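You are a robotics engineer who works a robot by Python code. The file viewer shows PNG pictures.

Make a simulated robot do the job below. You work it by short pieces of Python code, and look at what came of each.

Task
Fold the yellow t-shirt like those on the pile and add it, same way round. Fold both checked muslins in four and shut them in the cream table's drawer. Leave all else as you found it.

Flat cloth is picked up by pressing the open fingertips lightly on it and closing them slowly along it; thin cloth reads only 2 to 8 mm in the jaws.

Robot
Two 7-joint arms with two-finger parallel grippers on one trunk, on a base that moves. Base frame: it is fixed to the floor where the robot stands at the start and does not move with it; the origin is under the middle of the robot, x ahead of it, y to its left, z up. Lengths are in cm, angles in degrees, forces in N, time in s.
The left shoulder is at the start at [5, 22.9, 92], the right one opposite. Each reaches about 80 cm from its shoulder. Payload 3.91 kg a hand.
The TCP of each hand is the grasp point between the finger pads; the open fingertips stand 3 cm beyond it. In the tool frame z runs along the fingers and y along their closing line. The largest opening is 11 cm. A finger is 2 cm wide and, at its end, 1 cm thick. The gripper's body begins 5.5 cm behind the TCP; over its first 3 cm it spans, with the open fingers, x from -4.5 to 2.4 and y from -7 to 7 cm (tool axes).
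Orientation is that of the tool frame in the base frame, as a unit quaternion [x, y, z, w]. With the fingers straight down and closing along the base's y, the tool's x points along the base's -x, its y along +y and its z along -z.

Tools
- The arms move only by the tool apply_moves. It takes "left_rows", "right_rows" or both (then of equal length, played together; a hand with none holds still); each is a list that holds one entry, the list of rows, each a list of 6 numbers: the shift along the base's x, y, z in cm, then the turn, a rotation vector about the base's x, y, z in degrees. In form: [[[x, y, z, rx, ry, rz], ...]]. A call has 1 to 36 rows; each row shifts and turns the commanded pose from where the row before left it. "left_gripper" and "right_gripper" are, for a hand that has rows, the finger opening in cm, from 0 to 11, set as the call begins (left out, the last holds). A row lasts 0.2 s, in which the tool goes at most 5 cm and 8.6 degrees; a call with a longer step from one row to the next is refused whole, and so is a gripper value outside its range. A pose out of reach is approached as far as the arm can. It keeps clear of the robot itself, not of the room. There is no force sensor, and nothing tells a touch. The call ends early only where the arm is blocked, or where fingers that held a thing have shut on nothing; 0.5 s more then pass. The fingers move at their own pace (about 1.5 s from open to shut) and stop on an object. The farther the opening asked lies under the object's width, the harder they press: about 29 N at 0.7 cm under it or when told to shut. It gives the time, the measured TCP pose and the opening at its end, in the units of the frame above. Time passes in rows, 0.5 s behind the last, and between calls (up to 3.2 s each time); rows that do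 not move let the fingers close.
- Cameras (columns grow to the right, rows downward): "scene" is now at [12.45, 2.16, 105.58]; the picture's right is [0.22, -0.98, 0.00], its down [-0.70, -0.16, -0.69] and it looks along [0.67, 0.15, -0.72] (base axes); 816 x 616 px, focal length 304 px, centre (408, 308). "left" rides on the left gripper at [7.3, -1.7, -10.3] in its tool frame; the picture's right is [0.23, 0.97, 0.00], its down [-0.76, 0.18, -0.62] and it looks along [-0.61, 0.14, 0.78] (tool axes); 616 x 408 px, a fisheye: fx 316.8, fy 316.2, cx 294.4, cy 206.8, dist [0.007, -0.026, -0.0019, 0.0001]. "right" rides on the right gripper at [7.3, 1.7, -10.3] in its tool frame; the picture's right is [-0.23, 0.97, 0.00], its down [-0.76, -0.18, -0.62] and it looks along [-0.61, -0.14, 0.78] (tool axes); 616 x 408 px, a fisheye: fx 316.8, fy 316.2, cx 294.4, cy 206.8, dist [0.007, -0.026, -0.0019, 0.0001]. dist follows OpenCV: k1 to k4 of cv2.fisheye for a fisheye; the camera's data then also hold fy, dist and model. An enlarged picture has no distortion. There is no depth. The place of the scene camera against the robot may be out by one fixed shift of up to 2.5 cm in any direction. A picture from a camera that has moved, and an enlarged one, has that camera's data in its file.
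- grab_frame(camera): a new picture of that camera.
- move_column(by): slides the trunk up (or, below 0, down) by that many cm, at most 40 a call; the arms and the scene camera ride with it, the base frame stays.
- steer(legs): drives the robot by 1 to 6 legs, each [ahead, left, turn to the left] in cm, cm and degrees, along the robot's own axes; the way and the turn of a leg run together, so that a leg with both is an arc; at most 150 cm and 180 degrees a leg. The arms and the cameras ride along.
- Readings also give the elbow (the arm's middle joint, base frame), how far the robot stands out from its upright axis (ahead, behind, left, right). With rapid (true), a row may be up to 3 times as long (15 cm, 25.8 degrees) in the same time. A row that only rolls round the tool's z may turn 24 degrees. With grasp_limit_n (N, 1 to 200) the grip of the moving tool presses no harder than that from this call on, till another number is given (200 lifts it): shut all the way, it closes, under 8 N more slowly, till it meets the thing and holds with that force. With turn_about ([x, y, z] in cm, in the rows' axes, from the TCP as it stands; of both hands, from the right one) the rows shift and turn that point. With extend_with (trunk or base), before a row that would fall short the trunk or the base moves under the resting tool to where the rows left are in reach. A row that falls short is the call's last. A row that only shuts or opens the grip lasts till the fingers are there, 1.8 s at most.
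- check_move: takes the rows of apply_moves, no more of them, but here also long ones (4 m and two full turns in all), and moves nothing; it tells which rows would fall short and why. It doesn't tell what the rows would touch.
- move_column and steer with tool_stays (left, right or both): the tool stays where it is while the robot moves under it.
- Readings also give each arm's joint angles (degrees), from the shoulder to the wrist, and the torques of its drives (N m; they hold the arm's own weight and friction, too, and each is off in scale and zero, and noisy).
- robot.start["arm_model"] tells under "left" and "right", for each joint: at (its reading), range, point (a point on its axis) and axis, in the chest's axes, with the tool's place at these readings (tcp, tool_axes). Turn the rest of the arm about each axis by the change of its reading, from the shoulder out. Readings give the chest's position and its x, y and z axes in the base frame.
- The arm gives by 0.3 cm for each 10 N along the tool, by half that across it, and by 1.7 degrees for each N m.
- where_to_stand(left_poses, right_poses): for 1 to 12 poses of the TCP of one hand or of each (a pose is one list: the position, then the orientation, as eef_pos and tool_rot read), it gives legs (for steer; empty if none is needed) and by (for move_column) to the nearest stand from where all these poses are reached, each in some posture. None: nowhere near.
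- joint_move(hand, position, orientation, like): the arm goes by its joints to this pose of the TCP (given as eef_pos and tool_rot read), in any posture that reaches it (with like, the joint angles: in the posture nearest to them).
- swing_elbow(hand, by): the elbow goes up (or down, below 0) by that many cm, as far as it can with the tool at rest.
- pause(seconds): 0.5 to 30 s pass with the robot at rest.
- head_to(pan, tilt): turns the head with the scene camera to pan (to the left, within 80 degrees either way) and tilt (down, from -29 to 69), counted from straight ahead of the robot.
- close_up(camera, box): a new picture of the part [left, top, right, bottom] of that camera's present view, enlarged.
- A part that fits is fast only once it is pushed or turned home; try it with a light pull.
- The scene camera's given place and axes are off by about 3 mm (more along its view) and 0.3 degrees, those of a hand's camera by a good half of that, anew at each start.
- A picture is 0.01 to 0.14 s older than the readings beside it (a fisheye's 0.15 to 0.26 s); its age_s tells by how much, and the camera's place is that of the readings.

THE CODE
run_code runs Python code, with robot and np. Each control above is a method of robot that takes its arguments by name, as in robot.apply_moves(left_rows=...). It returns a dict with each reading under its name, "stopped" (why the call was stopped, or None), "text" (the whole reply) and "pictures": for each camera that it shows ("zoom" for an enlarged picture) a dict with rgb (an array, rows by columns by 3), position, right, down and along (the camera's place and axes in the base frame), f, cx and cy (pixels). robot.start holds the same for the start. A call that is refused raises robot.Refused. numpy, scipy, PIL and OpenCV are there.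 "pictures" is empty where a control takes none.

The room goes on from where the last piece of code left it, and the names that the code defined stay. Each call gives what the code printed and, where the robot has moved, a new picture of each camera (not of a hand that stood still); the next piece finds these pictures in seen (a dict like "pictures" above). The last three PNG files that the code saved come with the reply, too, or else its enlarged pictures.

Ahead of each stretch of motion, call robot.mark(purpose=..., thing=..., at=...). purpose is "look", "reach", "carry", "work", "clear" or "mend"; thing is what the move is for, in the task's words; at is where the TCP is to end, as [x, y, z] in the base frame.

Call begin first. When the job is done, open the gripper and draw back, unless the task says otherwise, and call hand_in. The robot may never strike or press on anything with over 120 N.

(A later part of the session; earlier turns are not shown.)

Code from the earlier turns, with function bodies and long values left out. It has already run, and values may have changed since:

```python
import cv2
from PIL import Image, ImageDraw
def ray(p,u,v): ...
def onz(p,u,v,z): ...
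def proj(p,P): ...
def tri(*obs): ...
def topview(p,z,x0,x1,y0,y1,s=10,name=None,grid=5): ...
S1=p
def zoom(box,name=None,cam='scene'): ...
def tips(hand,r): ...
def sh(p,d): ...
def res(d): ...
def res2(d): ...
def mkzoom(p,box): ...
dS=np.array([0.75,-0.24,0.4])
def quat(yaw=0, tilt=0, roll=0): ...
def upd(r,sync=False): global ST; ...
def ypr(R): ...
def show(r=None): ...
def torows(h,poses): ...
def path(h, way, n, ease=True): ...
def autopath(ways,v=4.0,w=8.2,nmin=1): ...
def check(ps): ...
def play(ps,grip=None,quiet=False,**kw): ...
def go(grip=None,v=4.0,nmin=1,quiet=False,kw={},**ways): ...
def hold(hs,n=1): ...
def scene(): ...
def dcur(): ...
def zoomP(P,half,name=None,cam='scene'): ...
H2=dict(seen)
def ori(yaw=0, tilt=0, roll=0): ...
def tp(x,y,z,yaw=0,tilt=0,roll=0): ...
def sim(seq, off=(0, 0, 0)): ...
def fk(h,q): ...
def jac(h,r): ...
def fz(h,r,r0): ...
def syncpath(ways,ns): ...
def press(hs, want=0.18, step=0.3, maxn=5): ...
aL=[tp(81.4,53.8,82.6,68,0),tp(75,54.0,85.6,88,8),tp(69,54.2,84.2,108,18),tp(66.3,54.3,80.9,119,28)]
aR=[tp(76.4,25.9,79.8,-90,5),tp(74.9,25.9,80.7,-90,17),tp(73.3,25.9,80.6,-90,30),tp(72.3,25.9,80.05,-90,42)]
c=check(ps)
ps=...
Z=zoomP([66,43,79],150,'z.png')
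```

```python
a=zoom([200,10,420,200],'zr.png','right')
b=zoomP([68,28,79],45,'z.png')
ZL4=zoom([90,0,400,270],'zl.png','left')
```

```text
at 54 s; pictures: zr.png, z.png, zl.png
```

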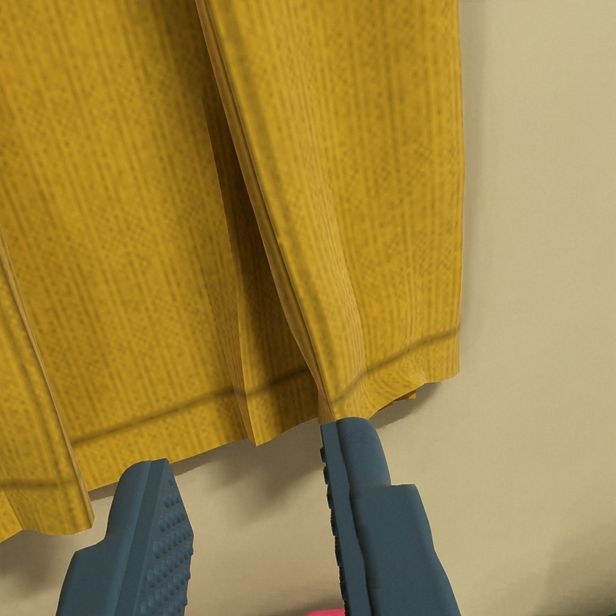

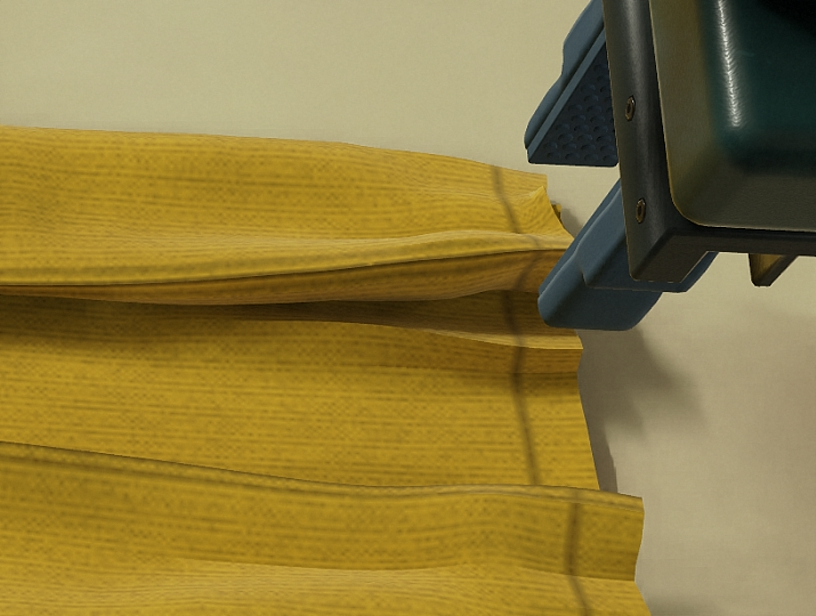

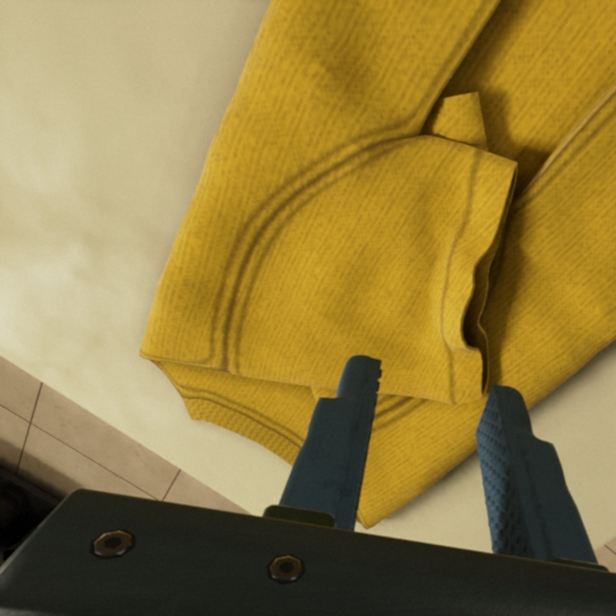

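```python
for uv in [(140,355),(192,419),(366,527),(316,388),(486,404)]: print(uv,onz(ZL4,*uv,78.4),onz(ZL4,*uv,79.2))
for uv in [(95,364),(141,262),(175,234),(105,375),(661,437),(628,261)]: print(uv,onz(Z,*uv,78.4))
s1=[{'left':tp(70,62,86,160,0),'right':tp(61,42,87,-45,12)},
{'left':tp(71.8,64,83,180,0),'right':tp(59.4,64.8,83,0,15)},
{'left':tp(71.8,64,78.3,180,0),'right':tp(59.4,64.8,78.3,0,15)},
{'left':tp(71.8,55,91,180,0,0),'right':tp(59.4,55,91,0,15,0)}]
print(sim(s1))
s2=s1+[{'left':tp(70.8,40,91,180,0,0),'right':tp(58.4,40,91,0,15,0)}]
s3=[{'left':tp(70.8+1,40+15,91,180,0,0),'right':tp(58.4+1,40+15,91,0,15,0)},{'left':tp(71.8+1,30.3+15,81,180,0,35),'right':tp(59.4+1,29.5+15,81,0,15,35)},{'left':tp(71.8+1,26+15,82,180,0,33),'right':tp(59.4+1,25+15,82,0,15,33)}]
print(sim(s1+s3))
```

```text
(140, 355) [73.06 65.59 78.4 ] [72.73 64.95 79.2 ]
(192, 419) [69.34 67.39 78.4 ] [69.15 66.69 79.2 ]
(366, 527) [57.27 67.1  78.4 ] [57.53 66.41 79.2 ]
(316, 388) [64.72 60.86 78.4 ] [64.7 60.4 79.2]
(486, 404) [57.32 55.63 78.4 ] [57.57 55.35 79.2 ]
(95, 364) [58.88 67.68 78.4 ]
(141, 262) [70.02 67.68 78.4 ]
(175, 234) [73.78 65.66 78.4 ]
(105, 375) [57.93 66.51 78.4 ]
(661, 437) [55.77 23.67 78.4 ]
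(628, 261) [73.49 23.44 78.4 ]
right hand would fall short: row 2, 3 (row 2: joint 2 at its end (1 is at the shoulder); short by 2.5 cm and 5.0 degrees; the last pose is in reach with the trunk moved by -25.0 cm; with extend_with the robot looks for a place from which the rows are in reach)
right hand would fall short: row 2, 3 (row 2: joint 2 at its end (1 is at the shoulder); short by 2.5 cm and 5.0 degrees; another posture of the arm reaches the last pose; with extend_with the robot looks for a place from which the rows are in reach)
at 54 s; pictures: scene
```

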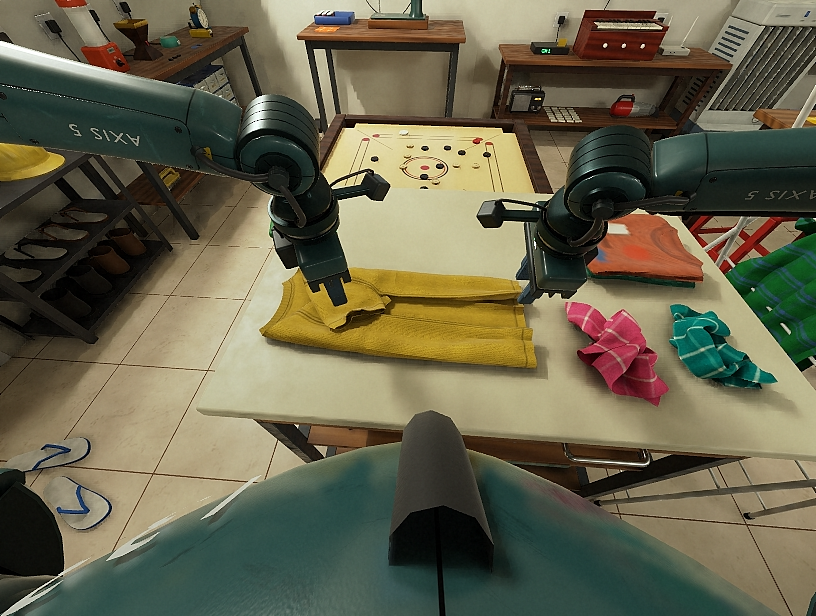

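```python
def offs(seq,o):
    return [{h:(s[h][0]-np.array(o,float),s[h][1]) for h in s} for s in seq]
s1=[{'left':tp(70,66,86,160,0),'right':tp(61,46,87,-45,12)},
{'left':tp(71.8,64,83,180,0),'right':tp(59.2,64.8,83,0,15)},
{'left':tp(71.8,64,78.3,180,0),'right':tp(59.2,64.8,78.3,0,15)},
{'left':tp(71.8,59,89,180,0,5),'right':tp(59.2,59,89,0,15,5)}]
s3=[{'left':tp(71.8,33,84,180,0,25),'right':tp(59.2,32.5,84,0,15,25)},{'left':tp(71.8,30.3,81.2,180,0,35),'right':tp(59.2,29.5,81.2,0,15,35)},{'left':tp(71.8,26,82,180,0,33),'right':tp(59.2,25,82,0,15,33)}]
print(sim(offs(s1,(0,7,0))+offs(s3,(-1,-16,0))))
# rack
pS=scene()
Zr2=sh(zoom([616,60,816,400],'z.png'),dS)
Image.fromarray(S1['rgb'][0:420,540:816]).resize((828,1260),Image.BICUBIC).save('rack1.png')
```

```text
every row is in reach
at 54 s; pictures: scene, z.png, rack1.png
```

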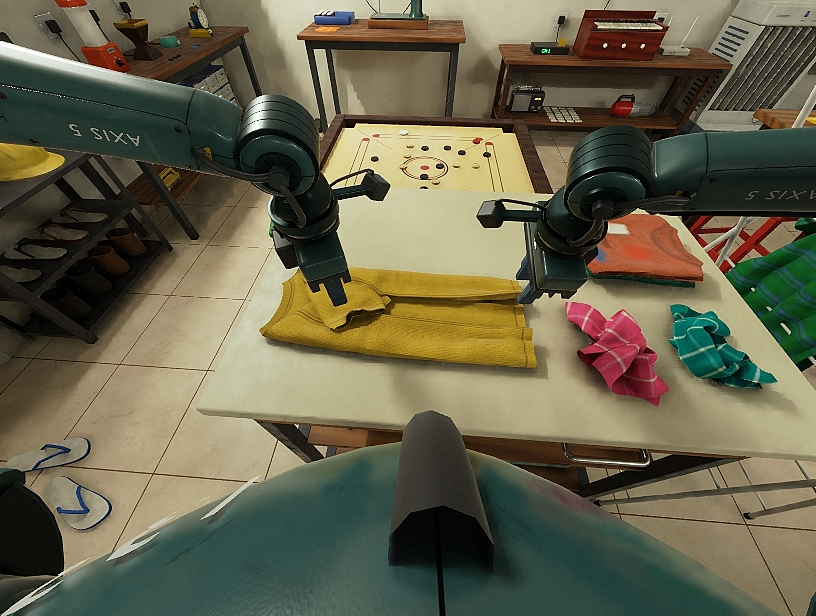

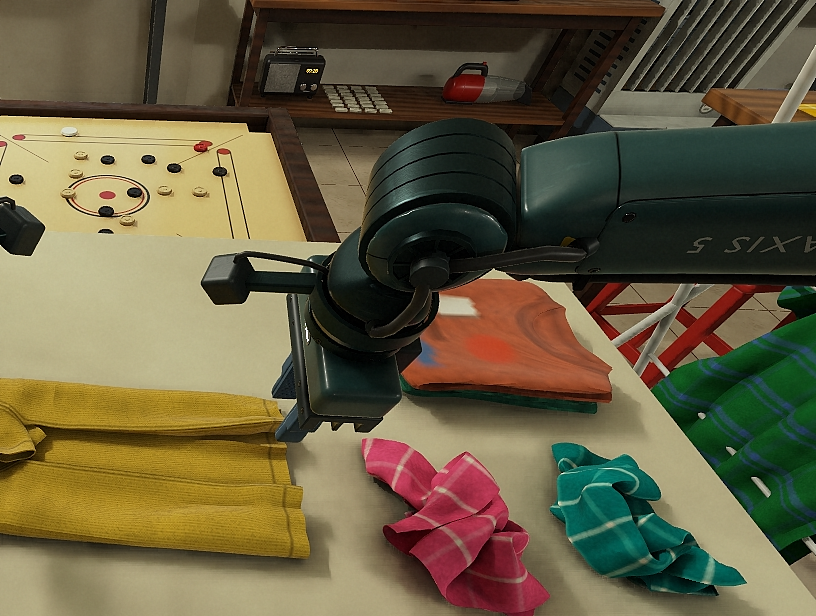

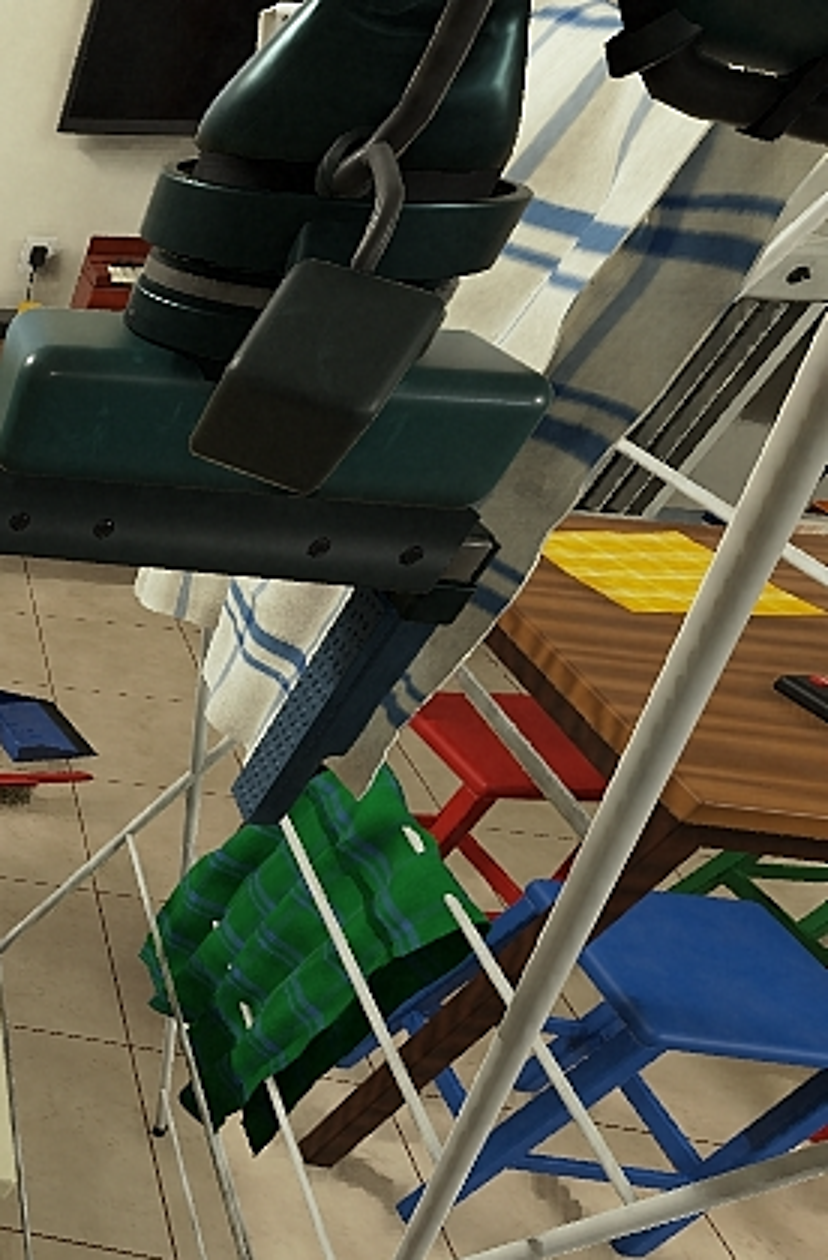

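```python
def onx(p,u,v,x):
    o,d=ray(p,u,v);return o+d*(x-o[0])/d[0]
S1c=sh(S1,dS)
for uv in [(627,523),(668,433),(740,280),(816,112)]: print('pole',onx(S1c,*uv,49))
H2s=sh(H2['scene'],dS)
print('far pole',[onx(H2s,*uv,108) for uv in [(683,277),(740,135),(808,2)]])
print('towel',tri((H2s,786,187),(S1c,586,200)), [onx(S1c,610,238,x) for x in (70,80,90,100)],[onx(S1c,660,267,x) for x in (60,70,80)])
robot.mark(purpose="reach", thing="yellow t-shirt", at=[71.8,64,84])
r=upd(robot.steer(legs=[[-0.3,7,0]]),True);print(r['stopped'],r['robot x, y, heading'])
ps=autopath({'left':[tp(69,63.5,86,155,0),tp(71.7,64,82.5,180,0),tp(71.7,64,80.6,180,0)],'right':[tp(60,47,87,-40,15),tp(58.8,63,84,0,15),tp(59.0,64.8,80.8,0,15)]})
c=check(ps);print(c)
if 'every row' in c:
    r=play(ps,grip={'left':4.2,'right':4.2})
```

```text
pole [ 49.   -69.01   0.49]
pole [ 49.   -44.76  67.18]
pole [ 49.   -30.88 105.99]
pole [ 49.   -24.55 123.09]
far pole [array([108.  , -51.71,  49.84]), array([108.  , -32.34,  97.27]), array([108.  , -25.62, 119.87])]
towel (array([ 78.42, -20.48, 100.53]), [0.03, 0.03]) [array([ 70.  , -24.59,  97.53]), array([ 80.  , -29.26,  91.8 ]), array([ 90.  , -33.93,  86.08]), array([100.  , -38.6 ,  80.36])] [array([ 60.  , -29.27,  99.14]), array([ 70.  , -35.93,  92.54]), array([ 80.  , -42.6 ,  85.94])]
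None [20.1, 48.15, 0.0]
every row is in reach
t 59.0 stopped None base [20.1, 48.18, 0.0] chest [20.08, 47.91, 107.2] out [62.0, 30.0, 44.0, 30.0]
left [71.68 64.04 83.62] err [-0.02  0.04  0.02] rot err [0.11 0.11 0.  ] gap 4.18 elbow [52.29, 84.71, 112.49] 
   q [102.9, 29.3, -118.1, 85.6, -76.2, 69.8, 50.6] tq [14.91, -0.32, 6.11, -1.53, -0.14, -0.08, 0.01]
right [58.24 64.81 83.62] err [ 0.02  0.01 -0.08] rot err [-0.23  0.18 -0.03] gap 4.22 elbow [54.12, 36.1, 110.61] 
   q [97.8, -17.0, -106.8, 80.7, -94.4, 74.8, -80.4] tq [11.7, 1.49, 4.46, 0.0, -0.41, -0.19, 0.07]
at 59 s; pictures: scene, right, left
```

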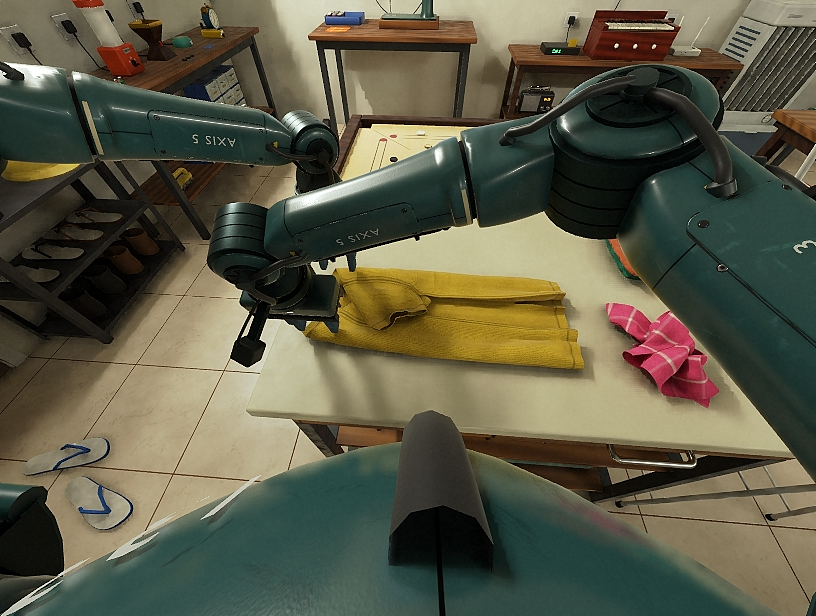

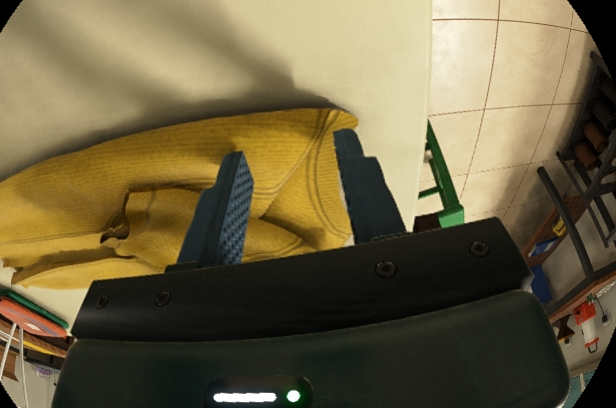

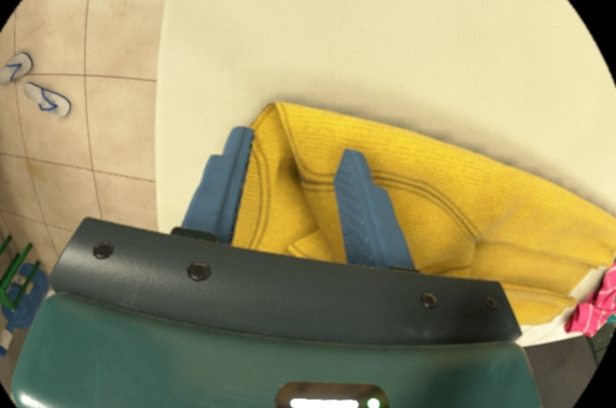

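```python
def foot(h,pose,g,pic=None,name=None,k=2):
    pic=pic or robot.grab_frame(camera=h)['pictures'][h]
    P,R=pose;M=R.as_matrix()
    I=Image.fromarray(pic['rgb']).resize((pic['rgb'].shape[1]*k,pic['rgb'].shape[0]*k),Image.BICUBIC);D=ImageDraw.Draw(I)
    for s in(1,-1):
        pts=[tuple(k*proj(pic,P+M@np.array([x,s*(g/2+t),3]))) for x,t in [(1,0),(1,1),(-1,1),(-1,0),(1,0)]]
        D.line(pts,fill=(255,0,0),width=2)
    if name: I.save(name)
    return I
a=foot('left',tp(71.7,64,78.2,180,0),4.2).crop((300,100,900,560));b=foot('right',tp(59.0,64.8,78.6,0,15),4.2).crop((300,100,900,560))
Image.fromarray(np.hstack([np.array(a),np.array(b)])).save('f.png')
print(onz(seen['left'],273,103,78.2),onz(seen['right'],357,119,78.6),onz(seen['right'],334,109,78.6))
```

```text
[73.13 65.47 78.2 ] [59.28 68.26 78.6 ] [58.35 67.14 78.6 ]
at 59 s; pictures: f.png
```

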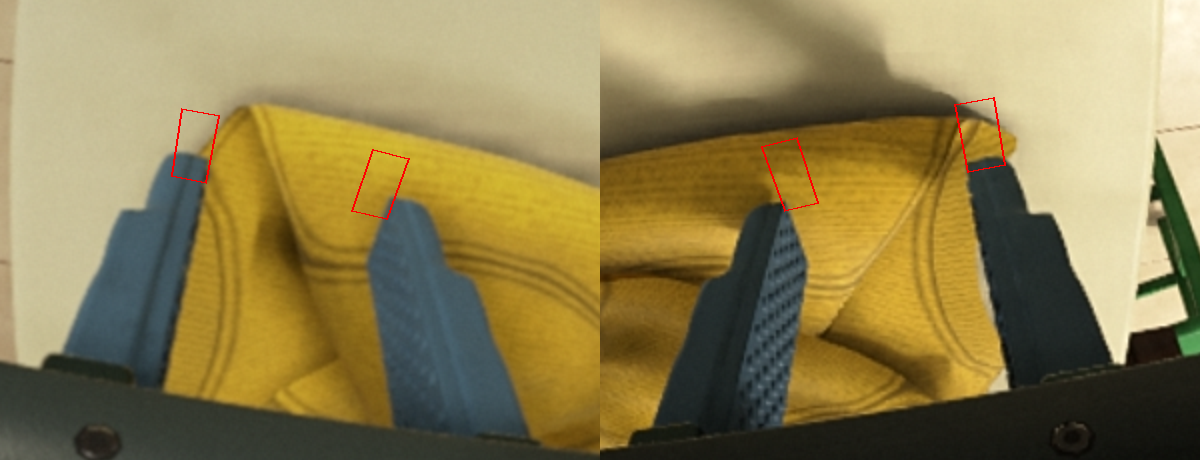

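```python
robot.mark(purpose="reach", thing="yellow t-shirt", at=[71.3,63.7,81])
r=go(left=[tp(71.3,63.7,78.1,180,0,-2)],right=[tp(59.4,64.9,78.85,0,15,-2)],v=1.5,quiet=True)
press(['left','right'])
robot.mark(purpose="work", thing="yellow t-shirt", at=[71.3,63.7,81])
r=play(hold(['left','right'],6),grip={'left':0,'right':0},grasp_limit_n=7)
Z=zoomP([66,46,79],150,'z.png')
topview(Z,78.6,46,94,18,74,s=16,name='top.png',grid=2);
```

```text
press {'left': (np.float64(81.1), np.float64(0.04)), 'right': (np.float64(81.75), np.float64(-0.02))}
press {'left': (np.float64(80.8), np.float64(0.14)), 'right': (np.float64(81.45), np.float64(0.14))}
t 64.2 stopped None base [20.1, 48.18, 0.0] chest [20.04, 47.89, 107.2] out [61.0, 30.0, 44.0, 30.0]
left [71.2  63.73 81.  ] err [-0.1  -0.07  0.2 ] rot err [ 0.05 -0.23  0.12] gap 0.37 elbow [52.31, 84.98, 110.99] 
   q [99.9, 30.1, -118.3, 86.3, -78.0, 65.9, 51.2] tq [13.52, -0.13, 4.93, -0.91, -0.25, -0.1, 0.04]
right [58.63 64.97 81.64] err [ 0.01 -0.03  0.19] rot err [-0.19 -0.29 -0.05] gap 1.12 elbow [53.7, 37.21, 109.4] 
   q [95.7, -19.2, -109.1, 77.2, -95.2, 74.8, -81.5] tq [9.88, 0.73, 3.48, 0.56, 0.04, -0.43, 0.02]
at 64 s; pictures: scene, right, left, z.png, top.png
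```

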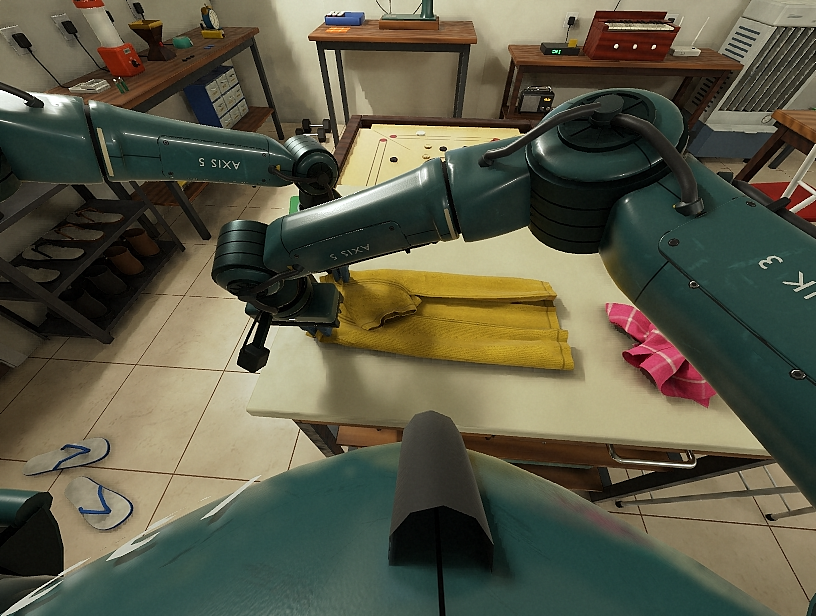

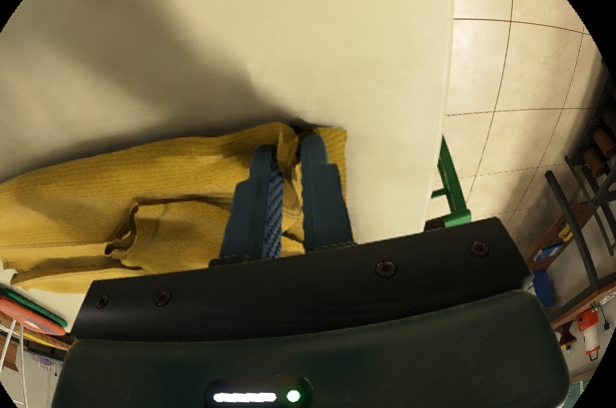

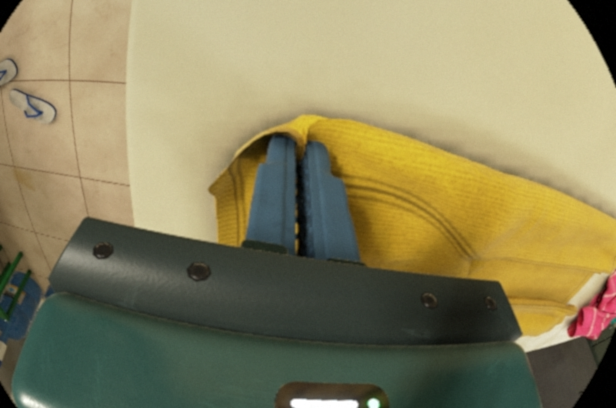

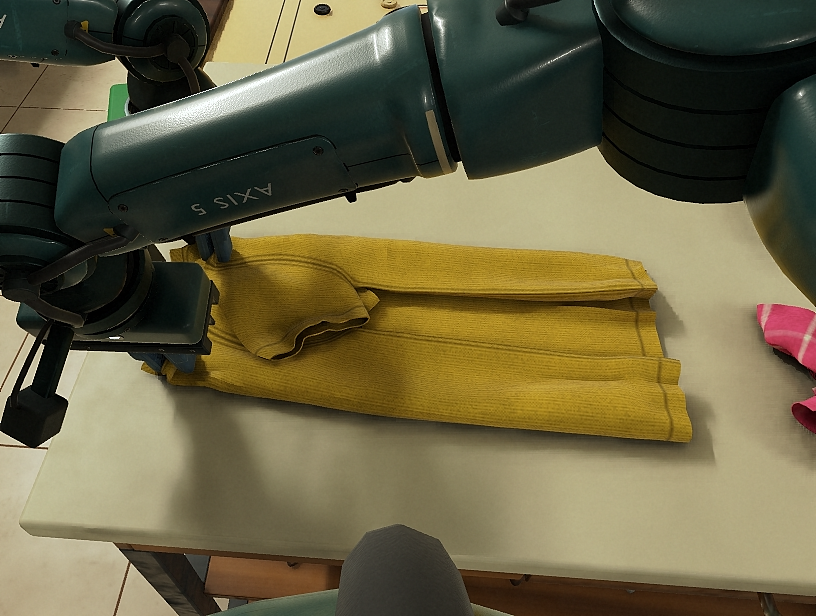

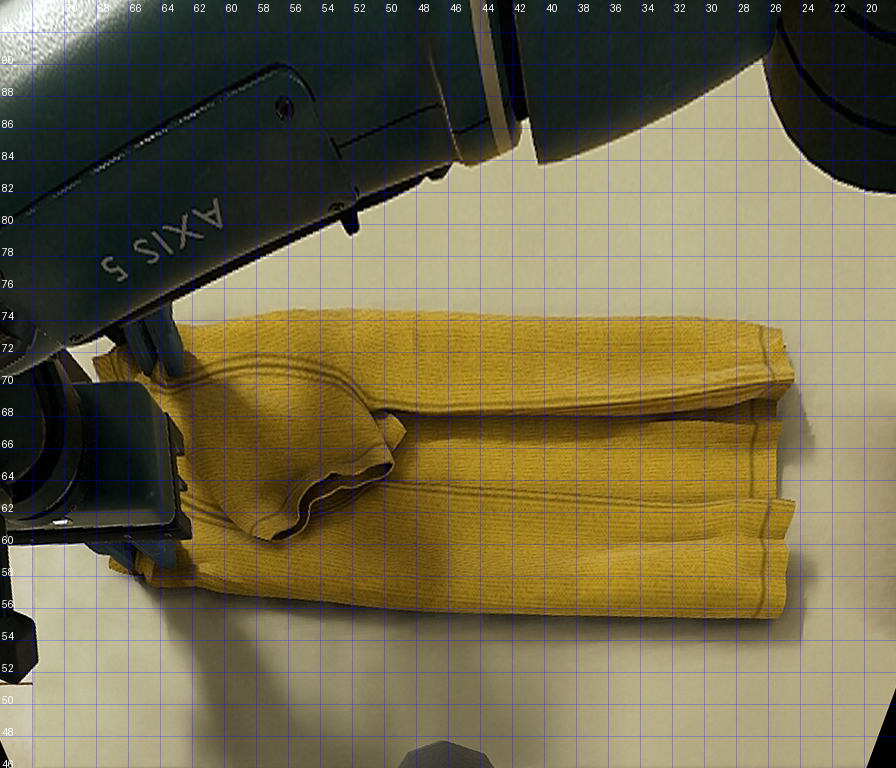

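```python
robot.mark(purpose="work", thing="yellow t-shirt", at=[71.5,58,92])
ps=syncpath({'left':[tp(71.4,63.0,82,180,0,0),tp(71.6,58.5,88.5,180,0,8)],'right':[tp(59.4,64.0,82.6,0,15,0),tp(59.3,59.2,89.1,0,15,8)]},[3,4])
r=play(ps,grasp_limit_n=25)
Z=zoomP([66,50,83],130,'z.png')
```

```text
t 66.8 stopped None base [20.1, 48.18, 0.0] chest [20.1, 47.92, 107.22] out [62.0, 30.0, 38.0, 30.0]
left [71.53 58.09 91.51] err [-0.07  0.01  0.04] rot err [-0.09 -0.11 -0.01] gap 0.27 elbow [53.41, 78.49, 117.1] 
   q [110.8, 17.2, -115.8, 80.5, -71.1, 81.9, 56.3] tq [16.12, 0.9, 5.79, -2.33, -0.37, -0.04, 0.05]
right [58.52 58.69 91.78] err [-0.   -0.11 -0.19] rot err [-0.1  -0.07 -0.24] gap 0.37 elbow [55.21, 26.58, 115.4] 
   q [105.9, 1.0, -99.4, 100.2, -92.2, 73.2, -77.9] tq [11.66, 1.76, 4.79, 0.35, -0.33, -0.47, 0.09]
at 67 s; pictures: scene, right, left, z.png
```

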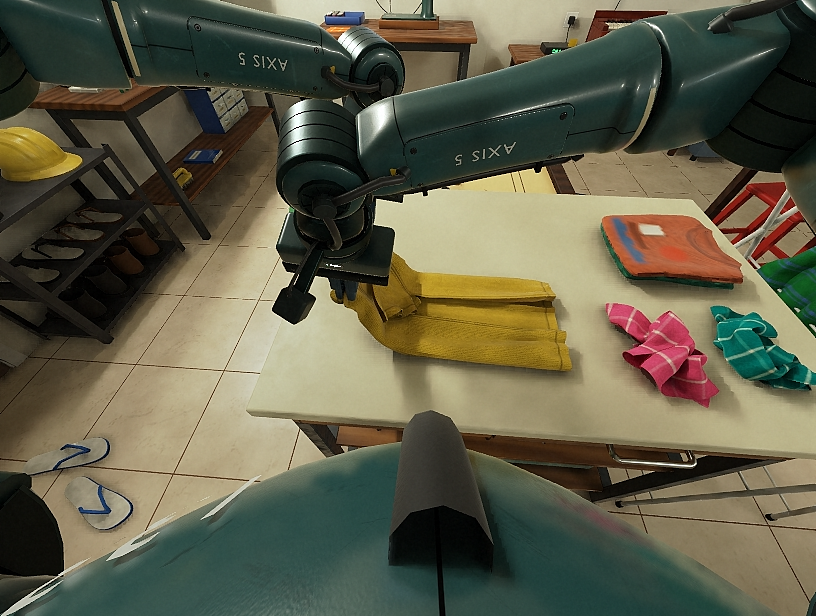

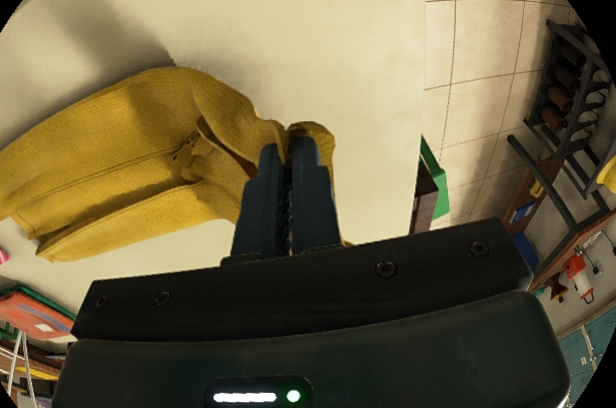

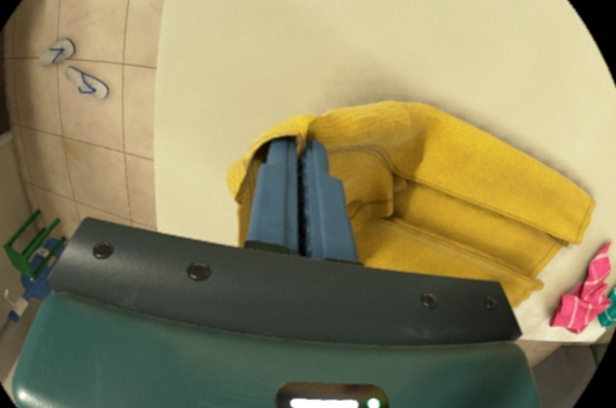

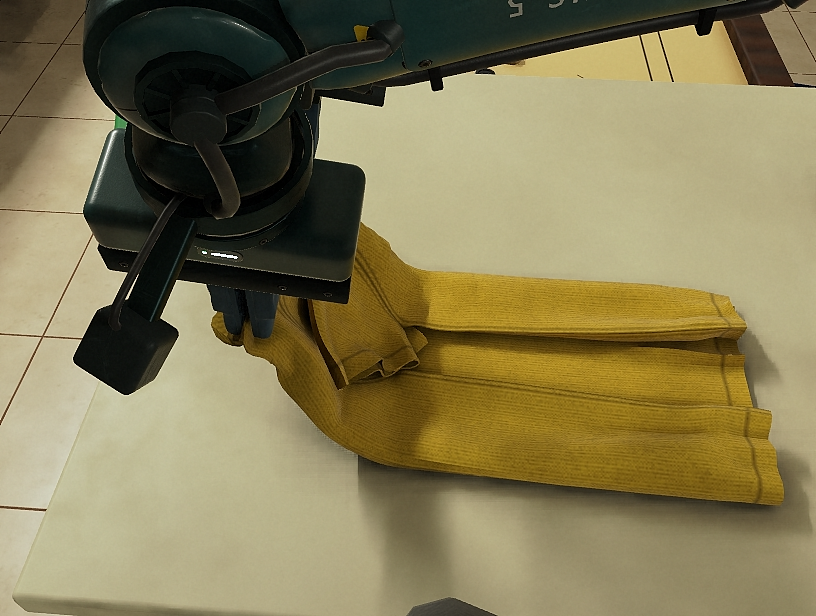

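```python
robot.mark(purpose="work", thing="yellow t-shirt", at=[70.7,35.3,91.5])
r=upd(robot.steer(legs=[[-0.9,-22.5,0]]),True);show()
Z=zoomP([66,38,82],130,'z.png')
topview(Z,78.6,46,94,10,66,s=16,name='top.png',grid=2);
```

```text
t 69.6 stopped None base [19.46, 25.61, 0.3] chest [19.33, 25.74, 107.23] out [62.0, 30.0, 38.0, 30.0]
left [70.82 35.82 91.51] err [0. 0. 0.] rot err [0. 0. 0.] gap 0.27 elbow [52.71, 56.27, 117.11] 
   q [110.8, 17.2, -115.8, 80.5, -71.1, 81.9, 56.3] tq [15.69, 0.57, 5.63, -2.47, -0.37, 0.01, 0.07]
right [57.8  36.51 91.81] err [0. 0. 0.] rot err [0. 0. 0.] gap 0.37 elbow [54.29, 4.5, 115.39] 
   q [105.9, 0.9, -99.4, 100.1, -92.2, 73.2, -78.0] tq [12.03, 1.82, 5.39, 0.12, -0.25, -0.39, 0.08]
at 70 s; pictures: scene, right, left, z.png, top.png
```

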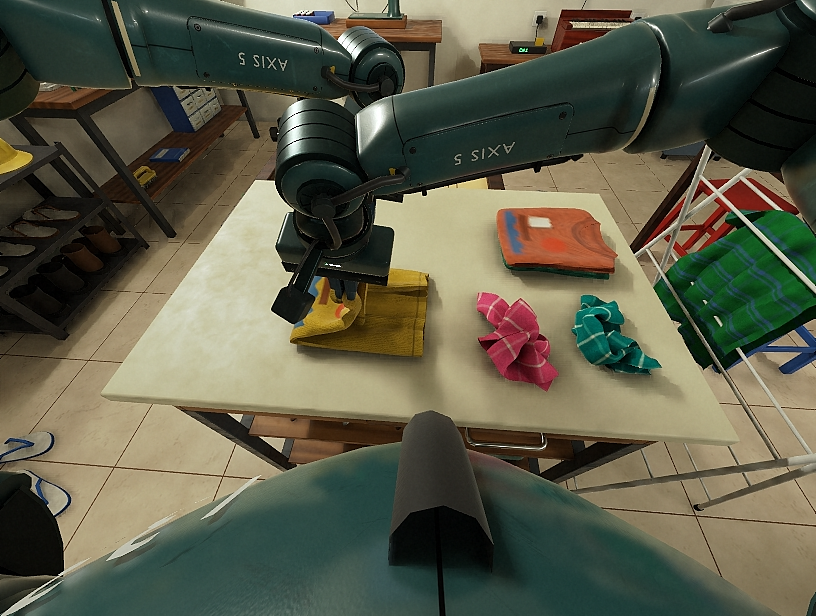

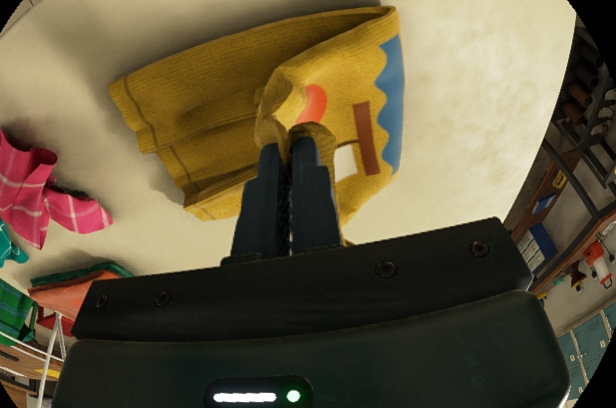

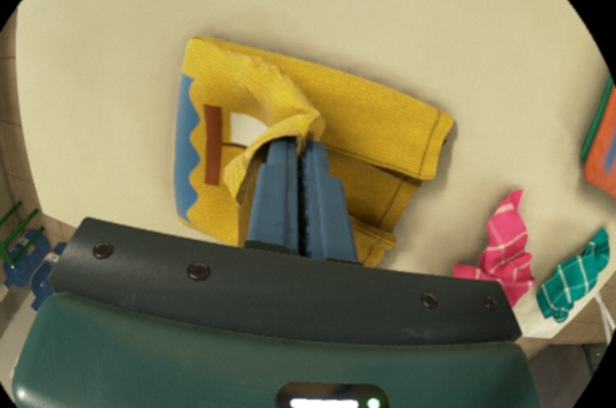

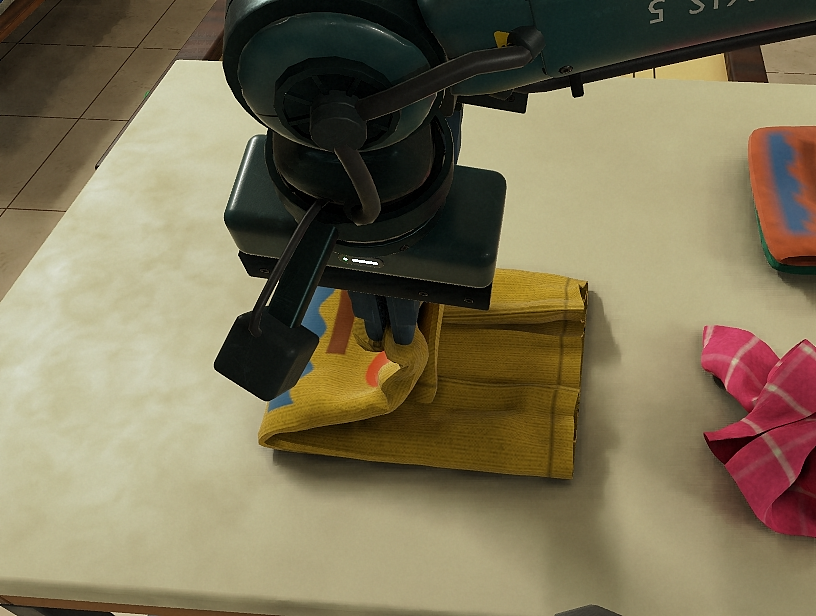

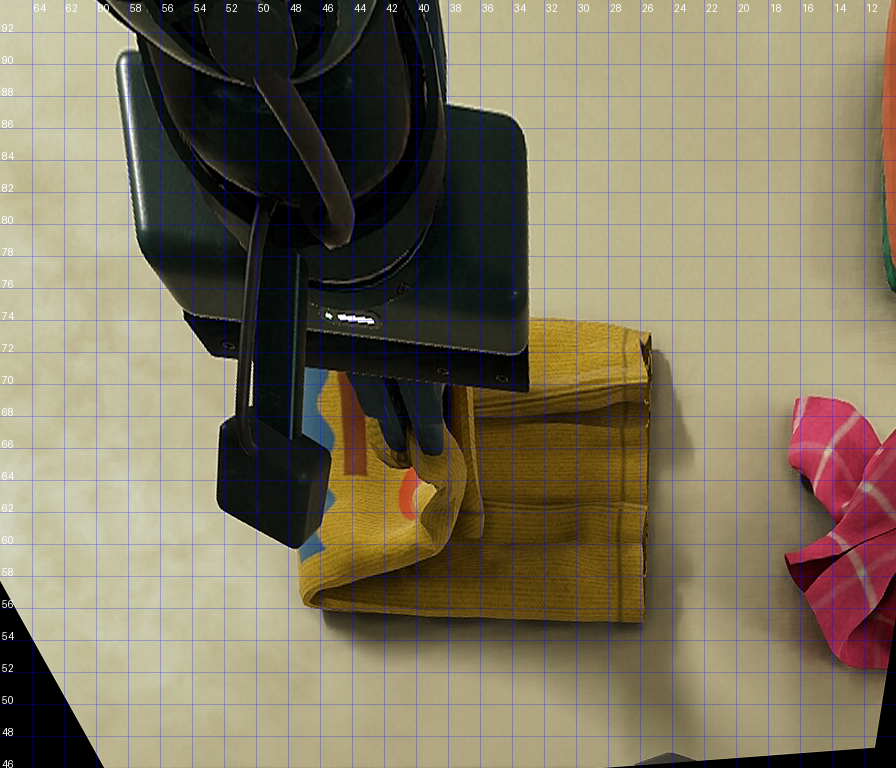

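```python
robot.mark(purpose="work", thing="yellow t-shirt", at=[71.3,28.8,83.8])
ps=syncpath({'left':[tp(71.3,32.6,85.3,180,0,24),tp(71.4,30.5,81.3,180,0,38)],'right':[tp(59.0,32.4,85.7,0,15,24),tp(59.1,29.7,81.5,0,15,38)]},[3,4])
c=check(ps);print(c)
if 'every row' in c:
    r=play(ps)
    Z=zoomP([66,36,80],120,'z.png')
    topview(Z,79.5,46,94,10,66,s=16,name='top.png',grid=2);
```

```text
every row is in reach
t 71.4 stopped None base [19.46, 25.59, 0.3] chest [19.32, 25.74, 107.24] out [62.0, 30.0, 30.0, 45.0]
left [71.29 28.63 83.6 ] err [-0.11 -0.02 -0.06] rot err [-0.08 -0.18 -0.18] gap 0.24 elbow [53.59, 38.81, 109.59] 
   q [96.9, -15.9, -128.0, 48.4, -77.6, 98.1, 57.3] tq [16.8, 1.76, 3.0, -2.83, -0.79, 0.27, 0.11]
right [58.36 27.93 83.79] err [0.04 0.01 0.01] rot err [ 0.17 -0.02 -0.17] gap 0.37 elbow [51.3, -12.6, 105.3] 
   q [86.9, 33.5, -105.1, 121.4, -124.0, 41.3, -72.4] tq [10.8, -0.2, 4.25, 3.2, -0.09, -0.84, 0.02]
at 72 s; pictures: scene, right, left, z.png, top.png
```

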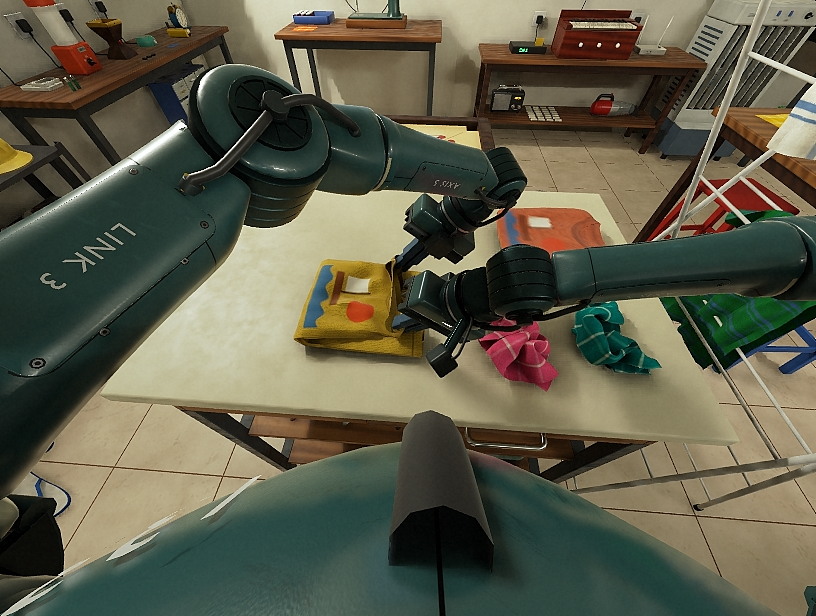

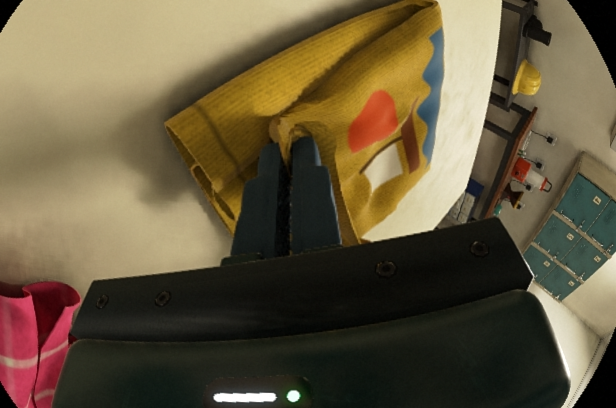

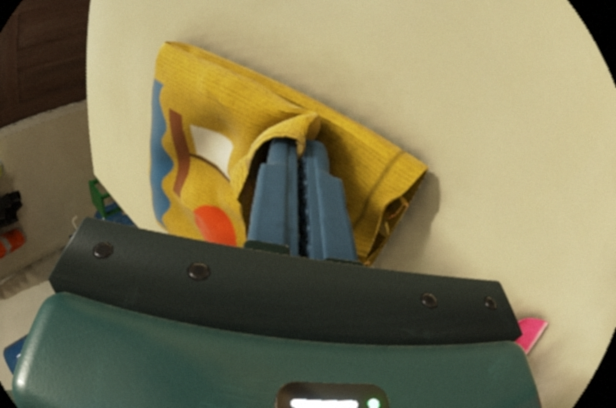

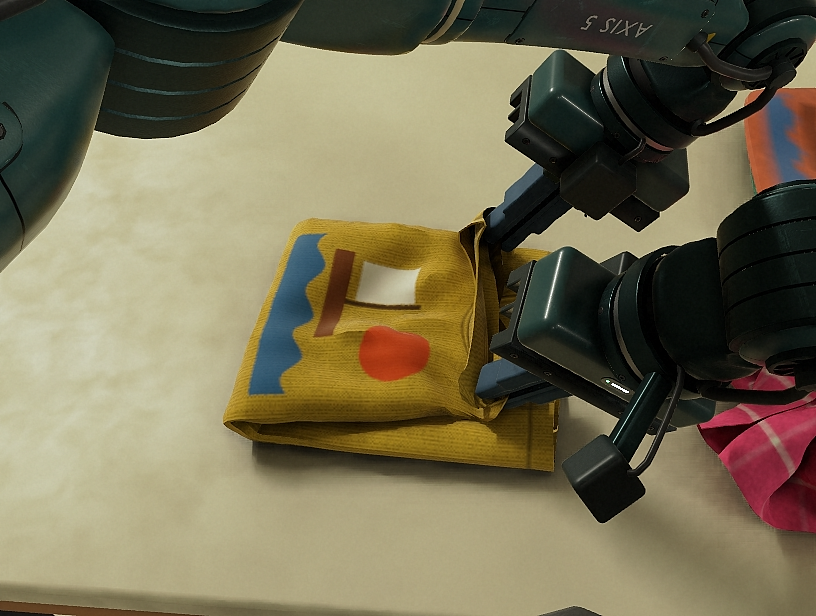

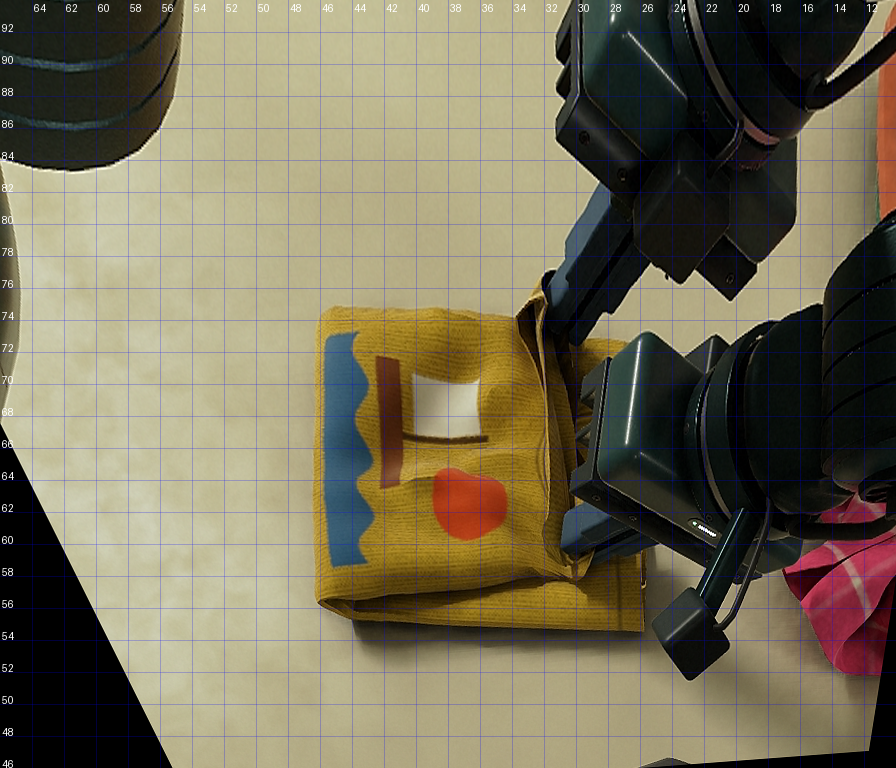

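```python
ps=syncpath({'left':[tp(70.8,29.7,81.1,180,0,40)],'right':[tp(58.5,29.0,81.2,0,15,42)]},[2])
c=check(ps);print(c)
r=play(ps,quiet=True)
robot.mark(purpose="clear", thing="yellow t-shirt", at=[70,25,89])
ps=syncpath({'left':[tp(70.8,29.3,81.15,180,0,40),tp(70.6,26.3,81.8,180,0,34),tp(70.4,24.5,86,180,0,14)],'right':[tp(58.5,28.6,81.25,0,15,42),tp(58.3,25.6,81.9,0,15,38),tp(58.2,22,86.5,0,15,18)]},[3,3,4])
c=check(ps);print(c)
if 'every row' in c:
    r=play(ps,grip={'left':2.0,'right':2.0})
    Z=zoomP([66,36,80],120,'z.png')
    topview(Z,79.8,46,94,10,66,s=16,name='top.png',grid=2);
```

```text
every row is in reach
every row is in reach
t 77.2 stopped None base [19.46, 25.58, 0.3] chest [19.35, 25.72, 107.57] out [61.0, 30.0, 30.0, 46.0]
left [70.37 23.71 89.  ] err [-0.03 -0.06  0.09] rot err [ 0.01 -0.03  0.23] gap 2.04 elbow [54.51, 44.0, 112.91] 
   q [101.2, -5.3, -109.7, 60.1, -76.3, 90.6, 61.9] tq [15.56, 0.85, 4.66, -1.96, -0.24, 0.2, 0.06]
right [57.45 21.18 89.35] err [0.03 0.08 0.09] rot err [-0.01 -0.02  0.04] gap 1.97 elbow [49.99, -13.71, 113.51] 
   q [104.4, 35.9, -106.5, 127.0, -102.4, 59.6, -82.2] tq [10.88, 0.64, 3.92, 1.17, -0.42, -0.46, 0.15]
at 77 s; pictures: scene, right, left, z.png, top.png
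```

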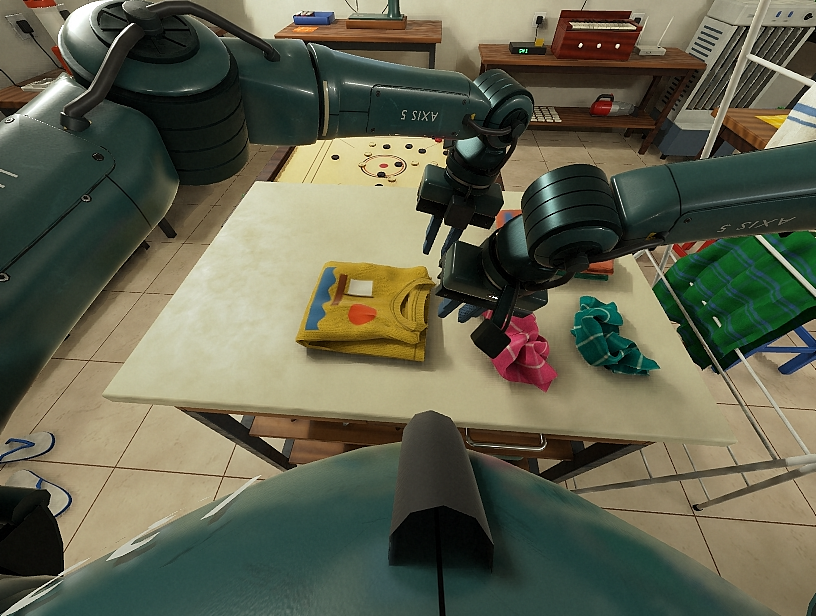

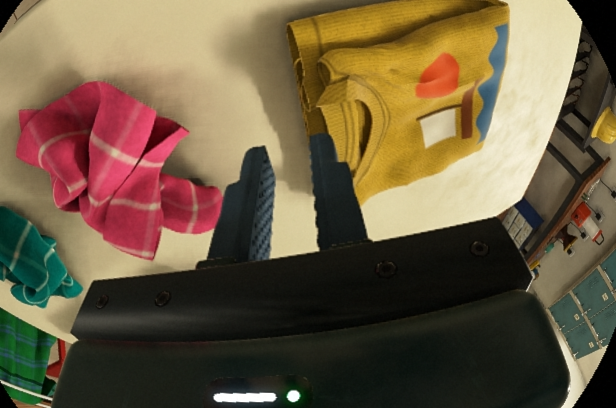

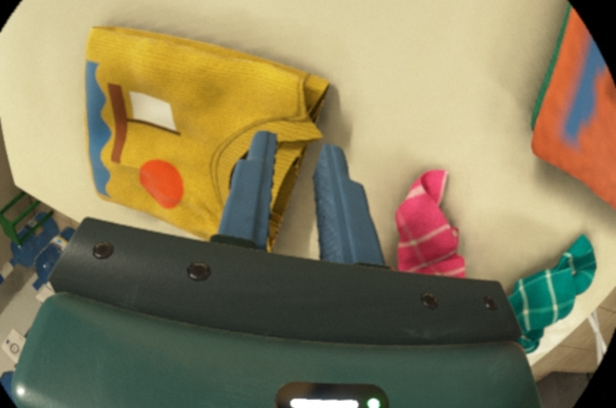

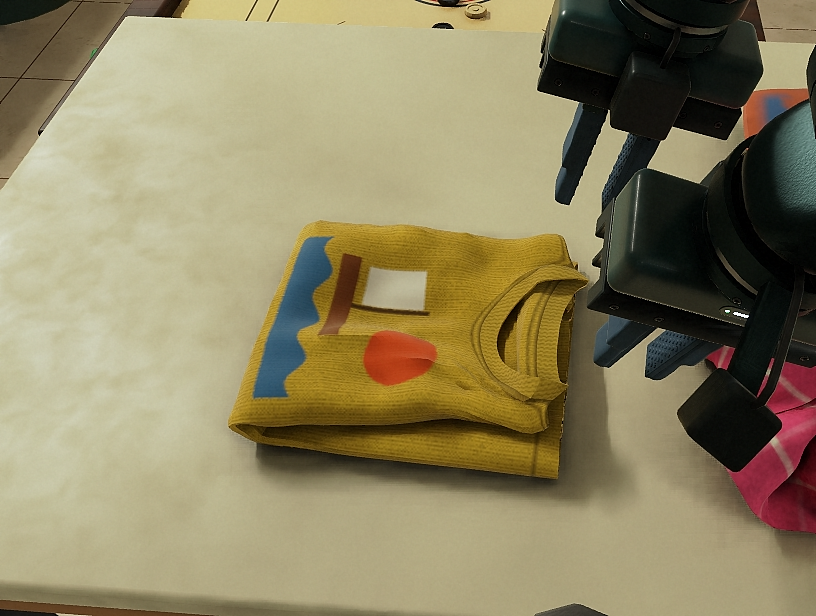

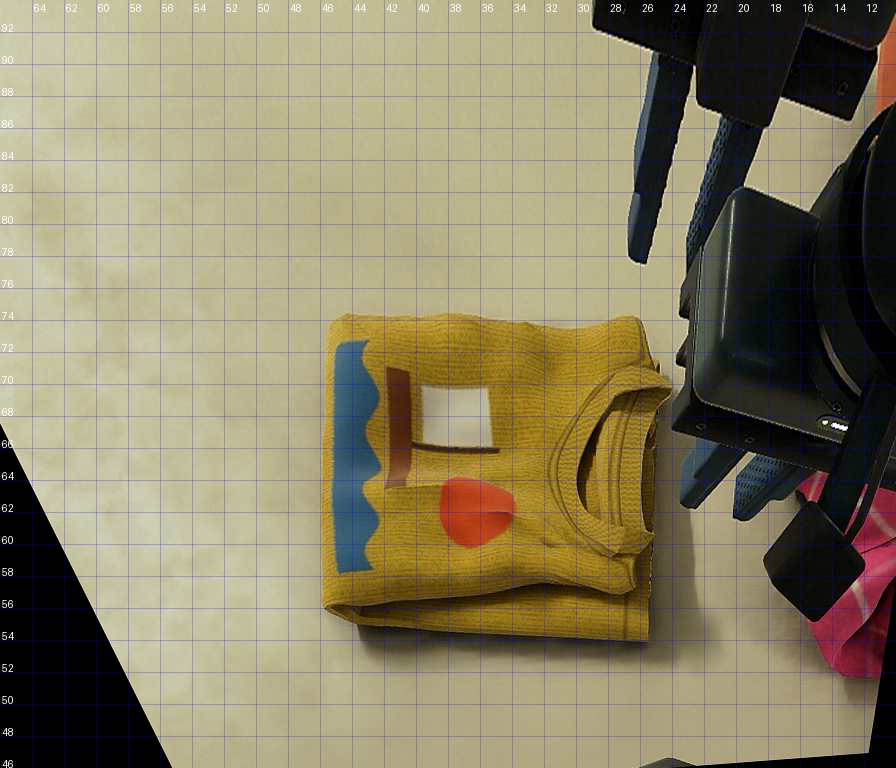

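```python
pS=scene()
Zt=sh(zoom([680,0,816,200],'z.png'),dcur())
Zy=zoomP([65,35,79],75,'y.png')
Image.fromarray(np.hstack([cv2.resize(H2['scene']['rgb'][60:260,696:816],(480,800),interpolation=cv2.INTER_CUBIC),cv2.resize(S1['rgb'][100:300,560:700],(560,800),interpolation=cv2.INTER_CUBIC)])).save('rack1.png')
```

```text
at 77 s; pictures: z.png, y.png, rack1.png
```

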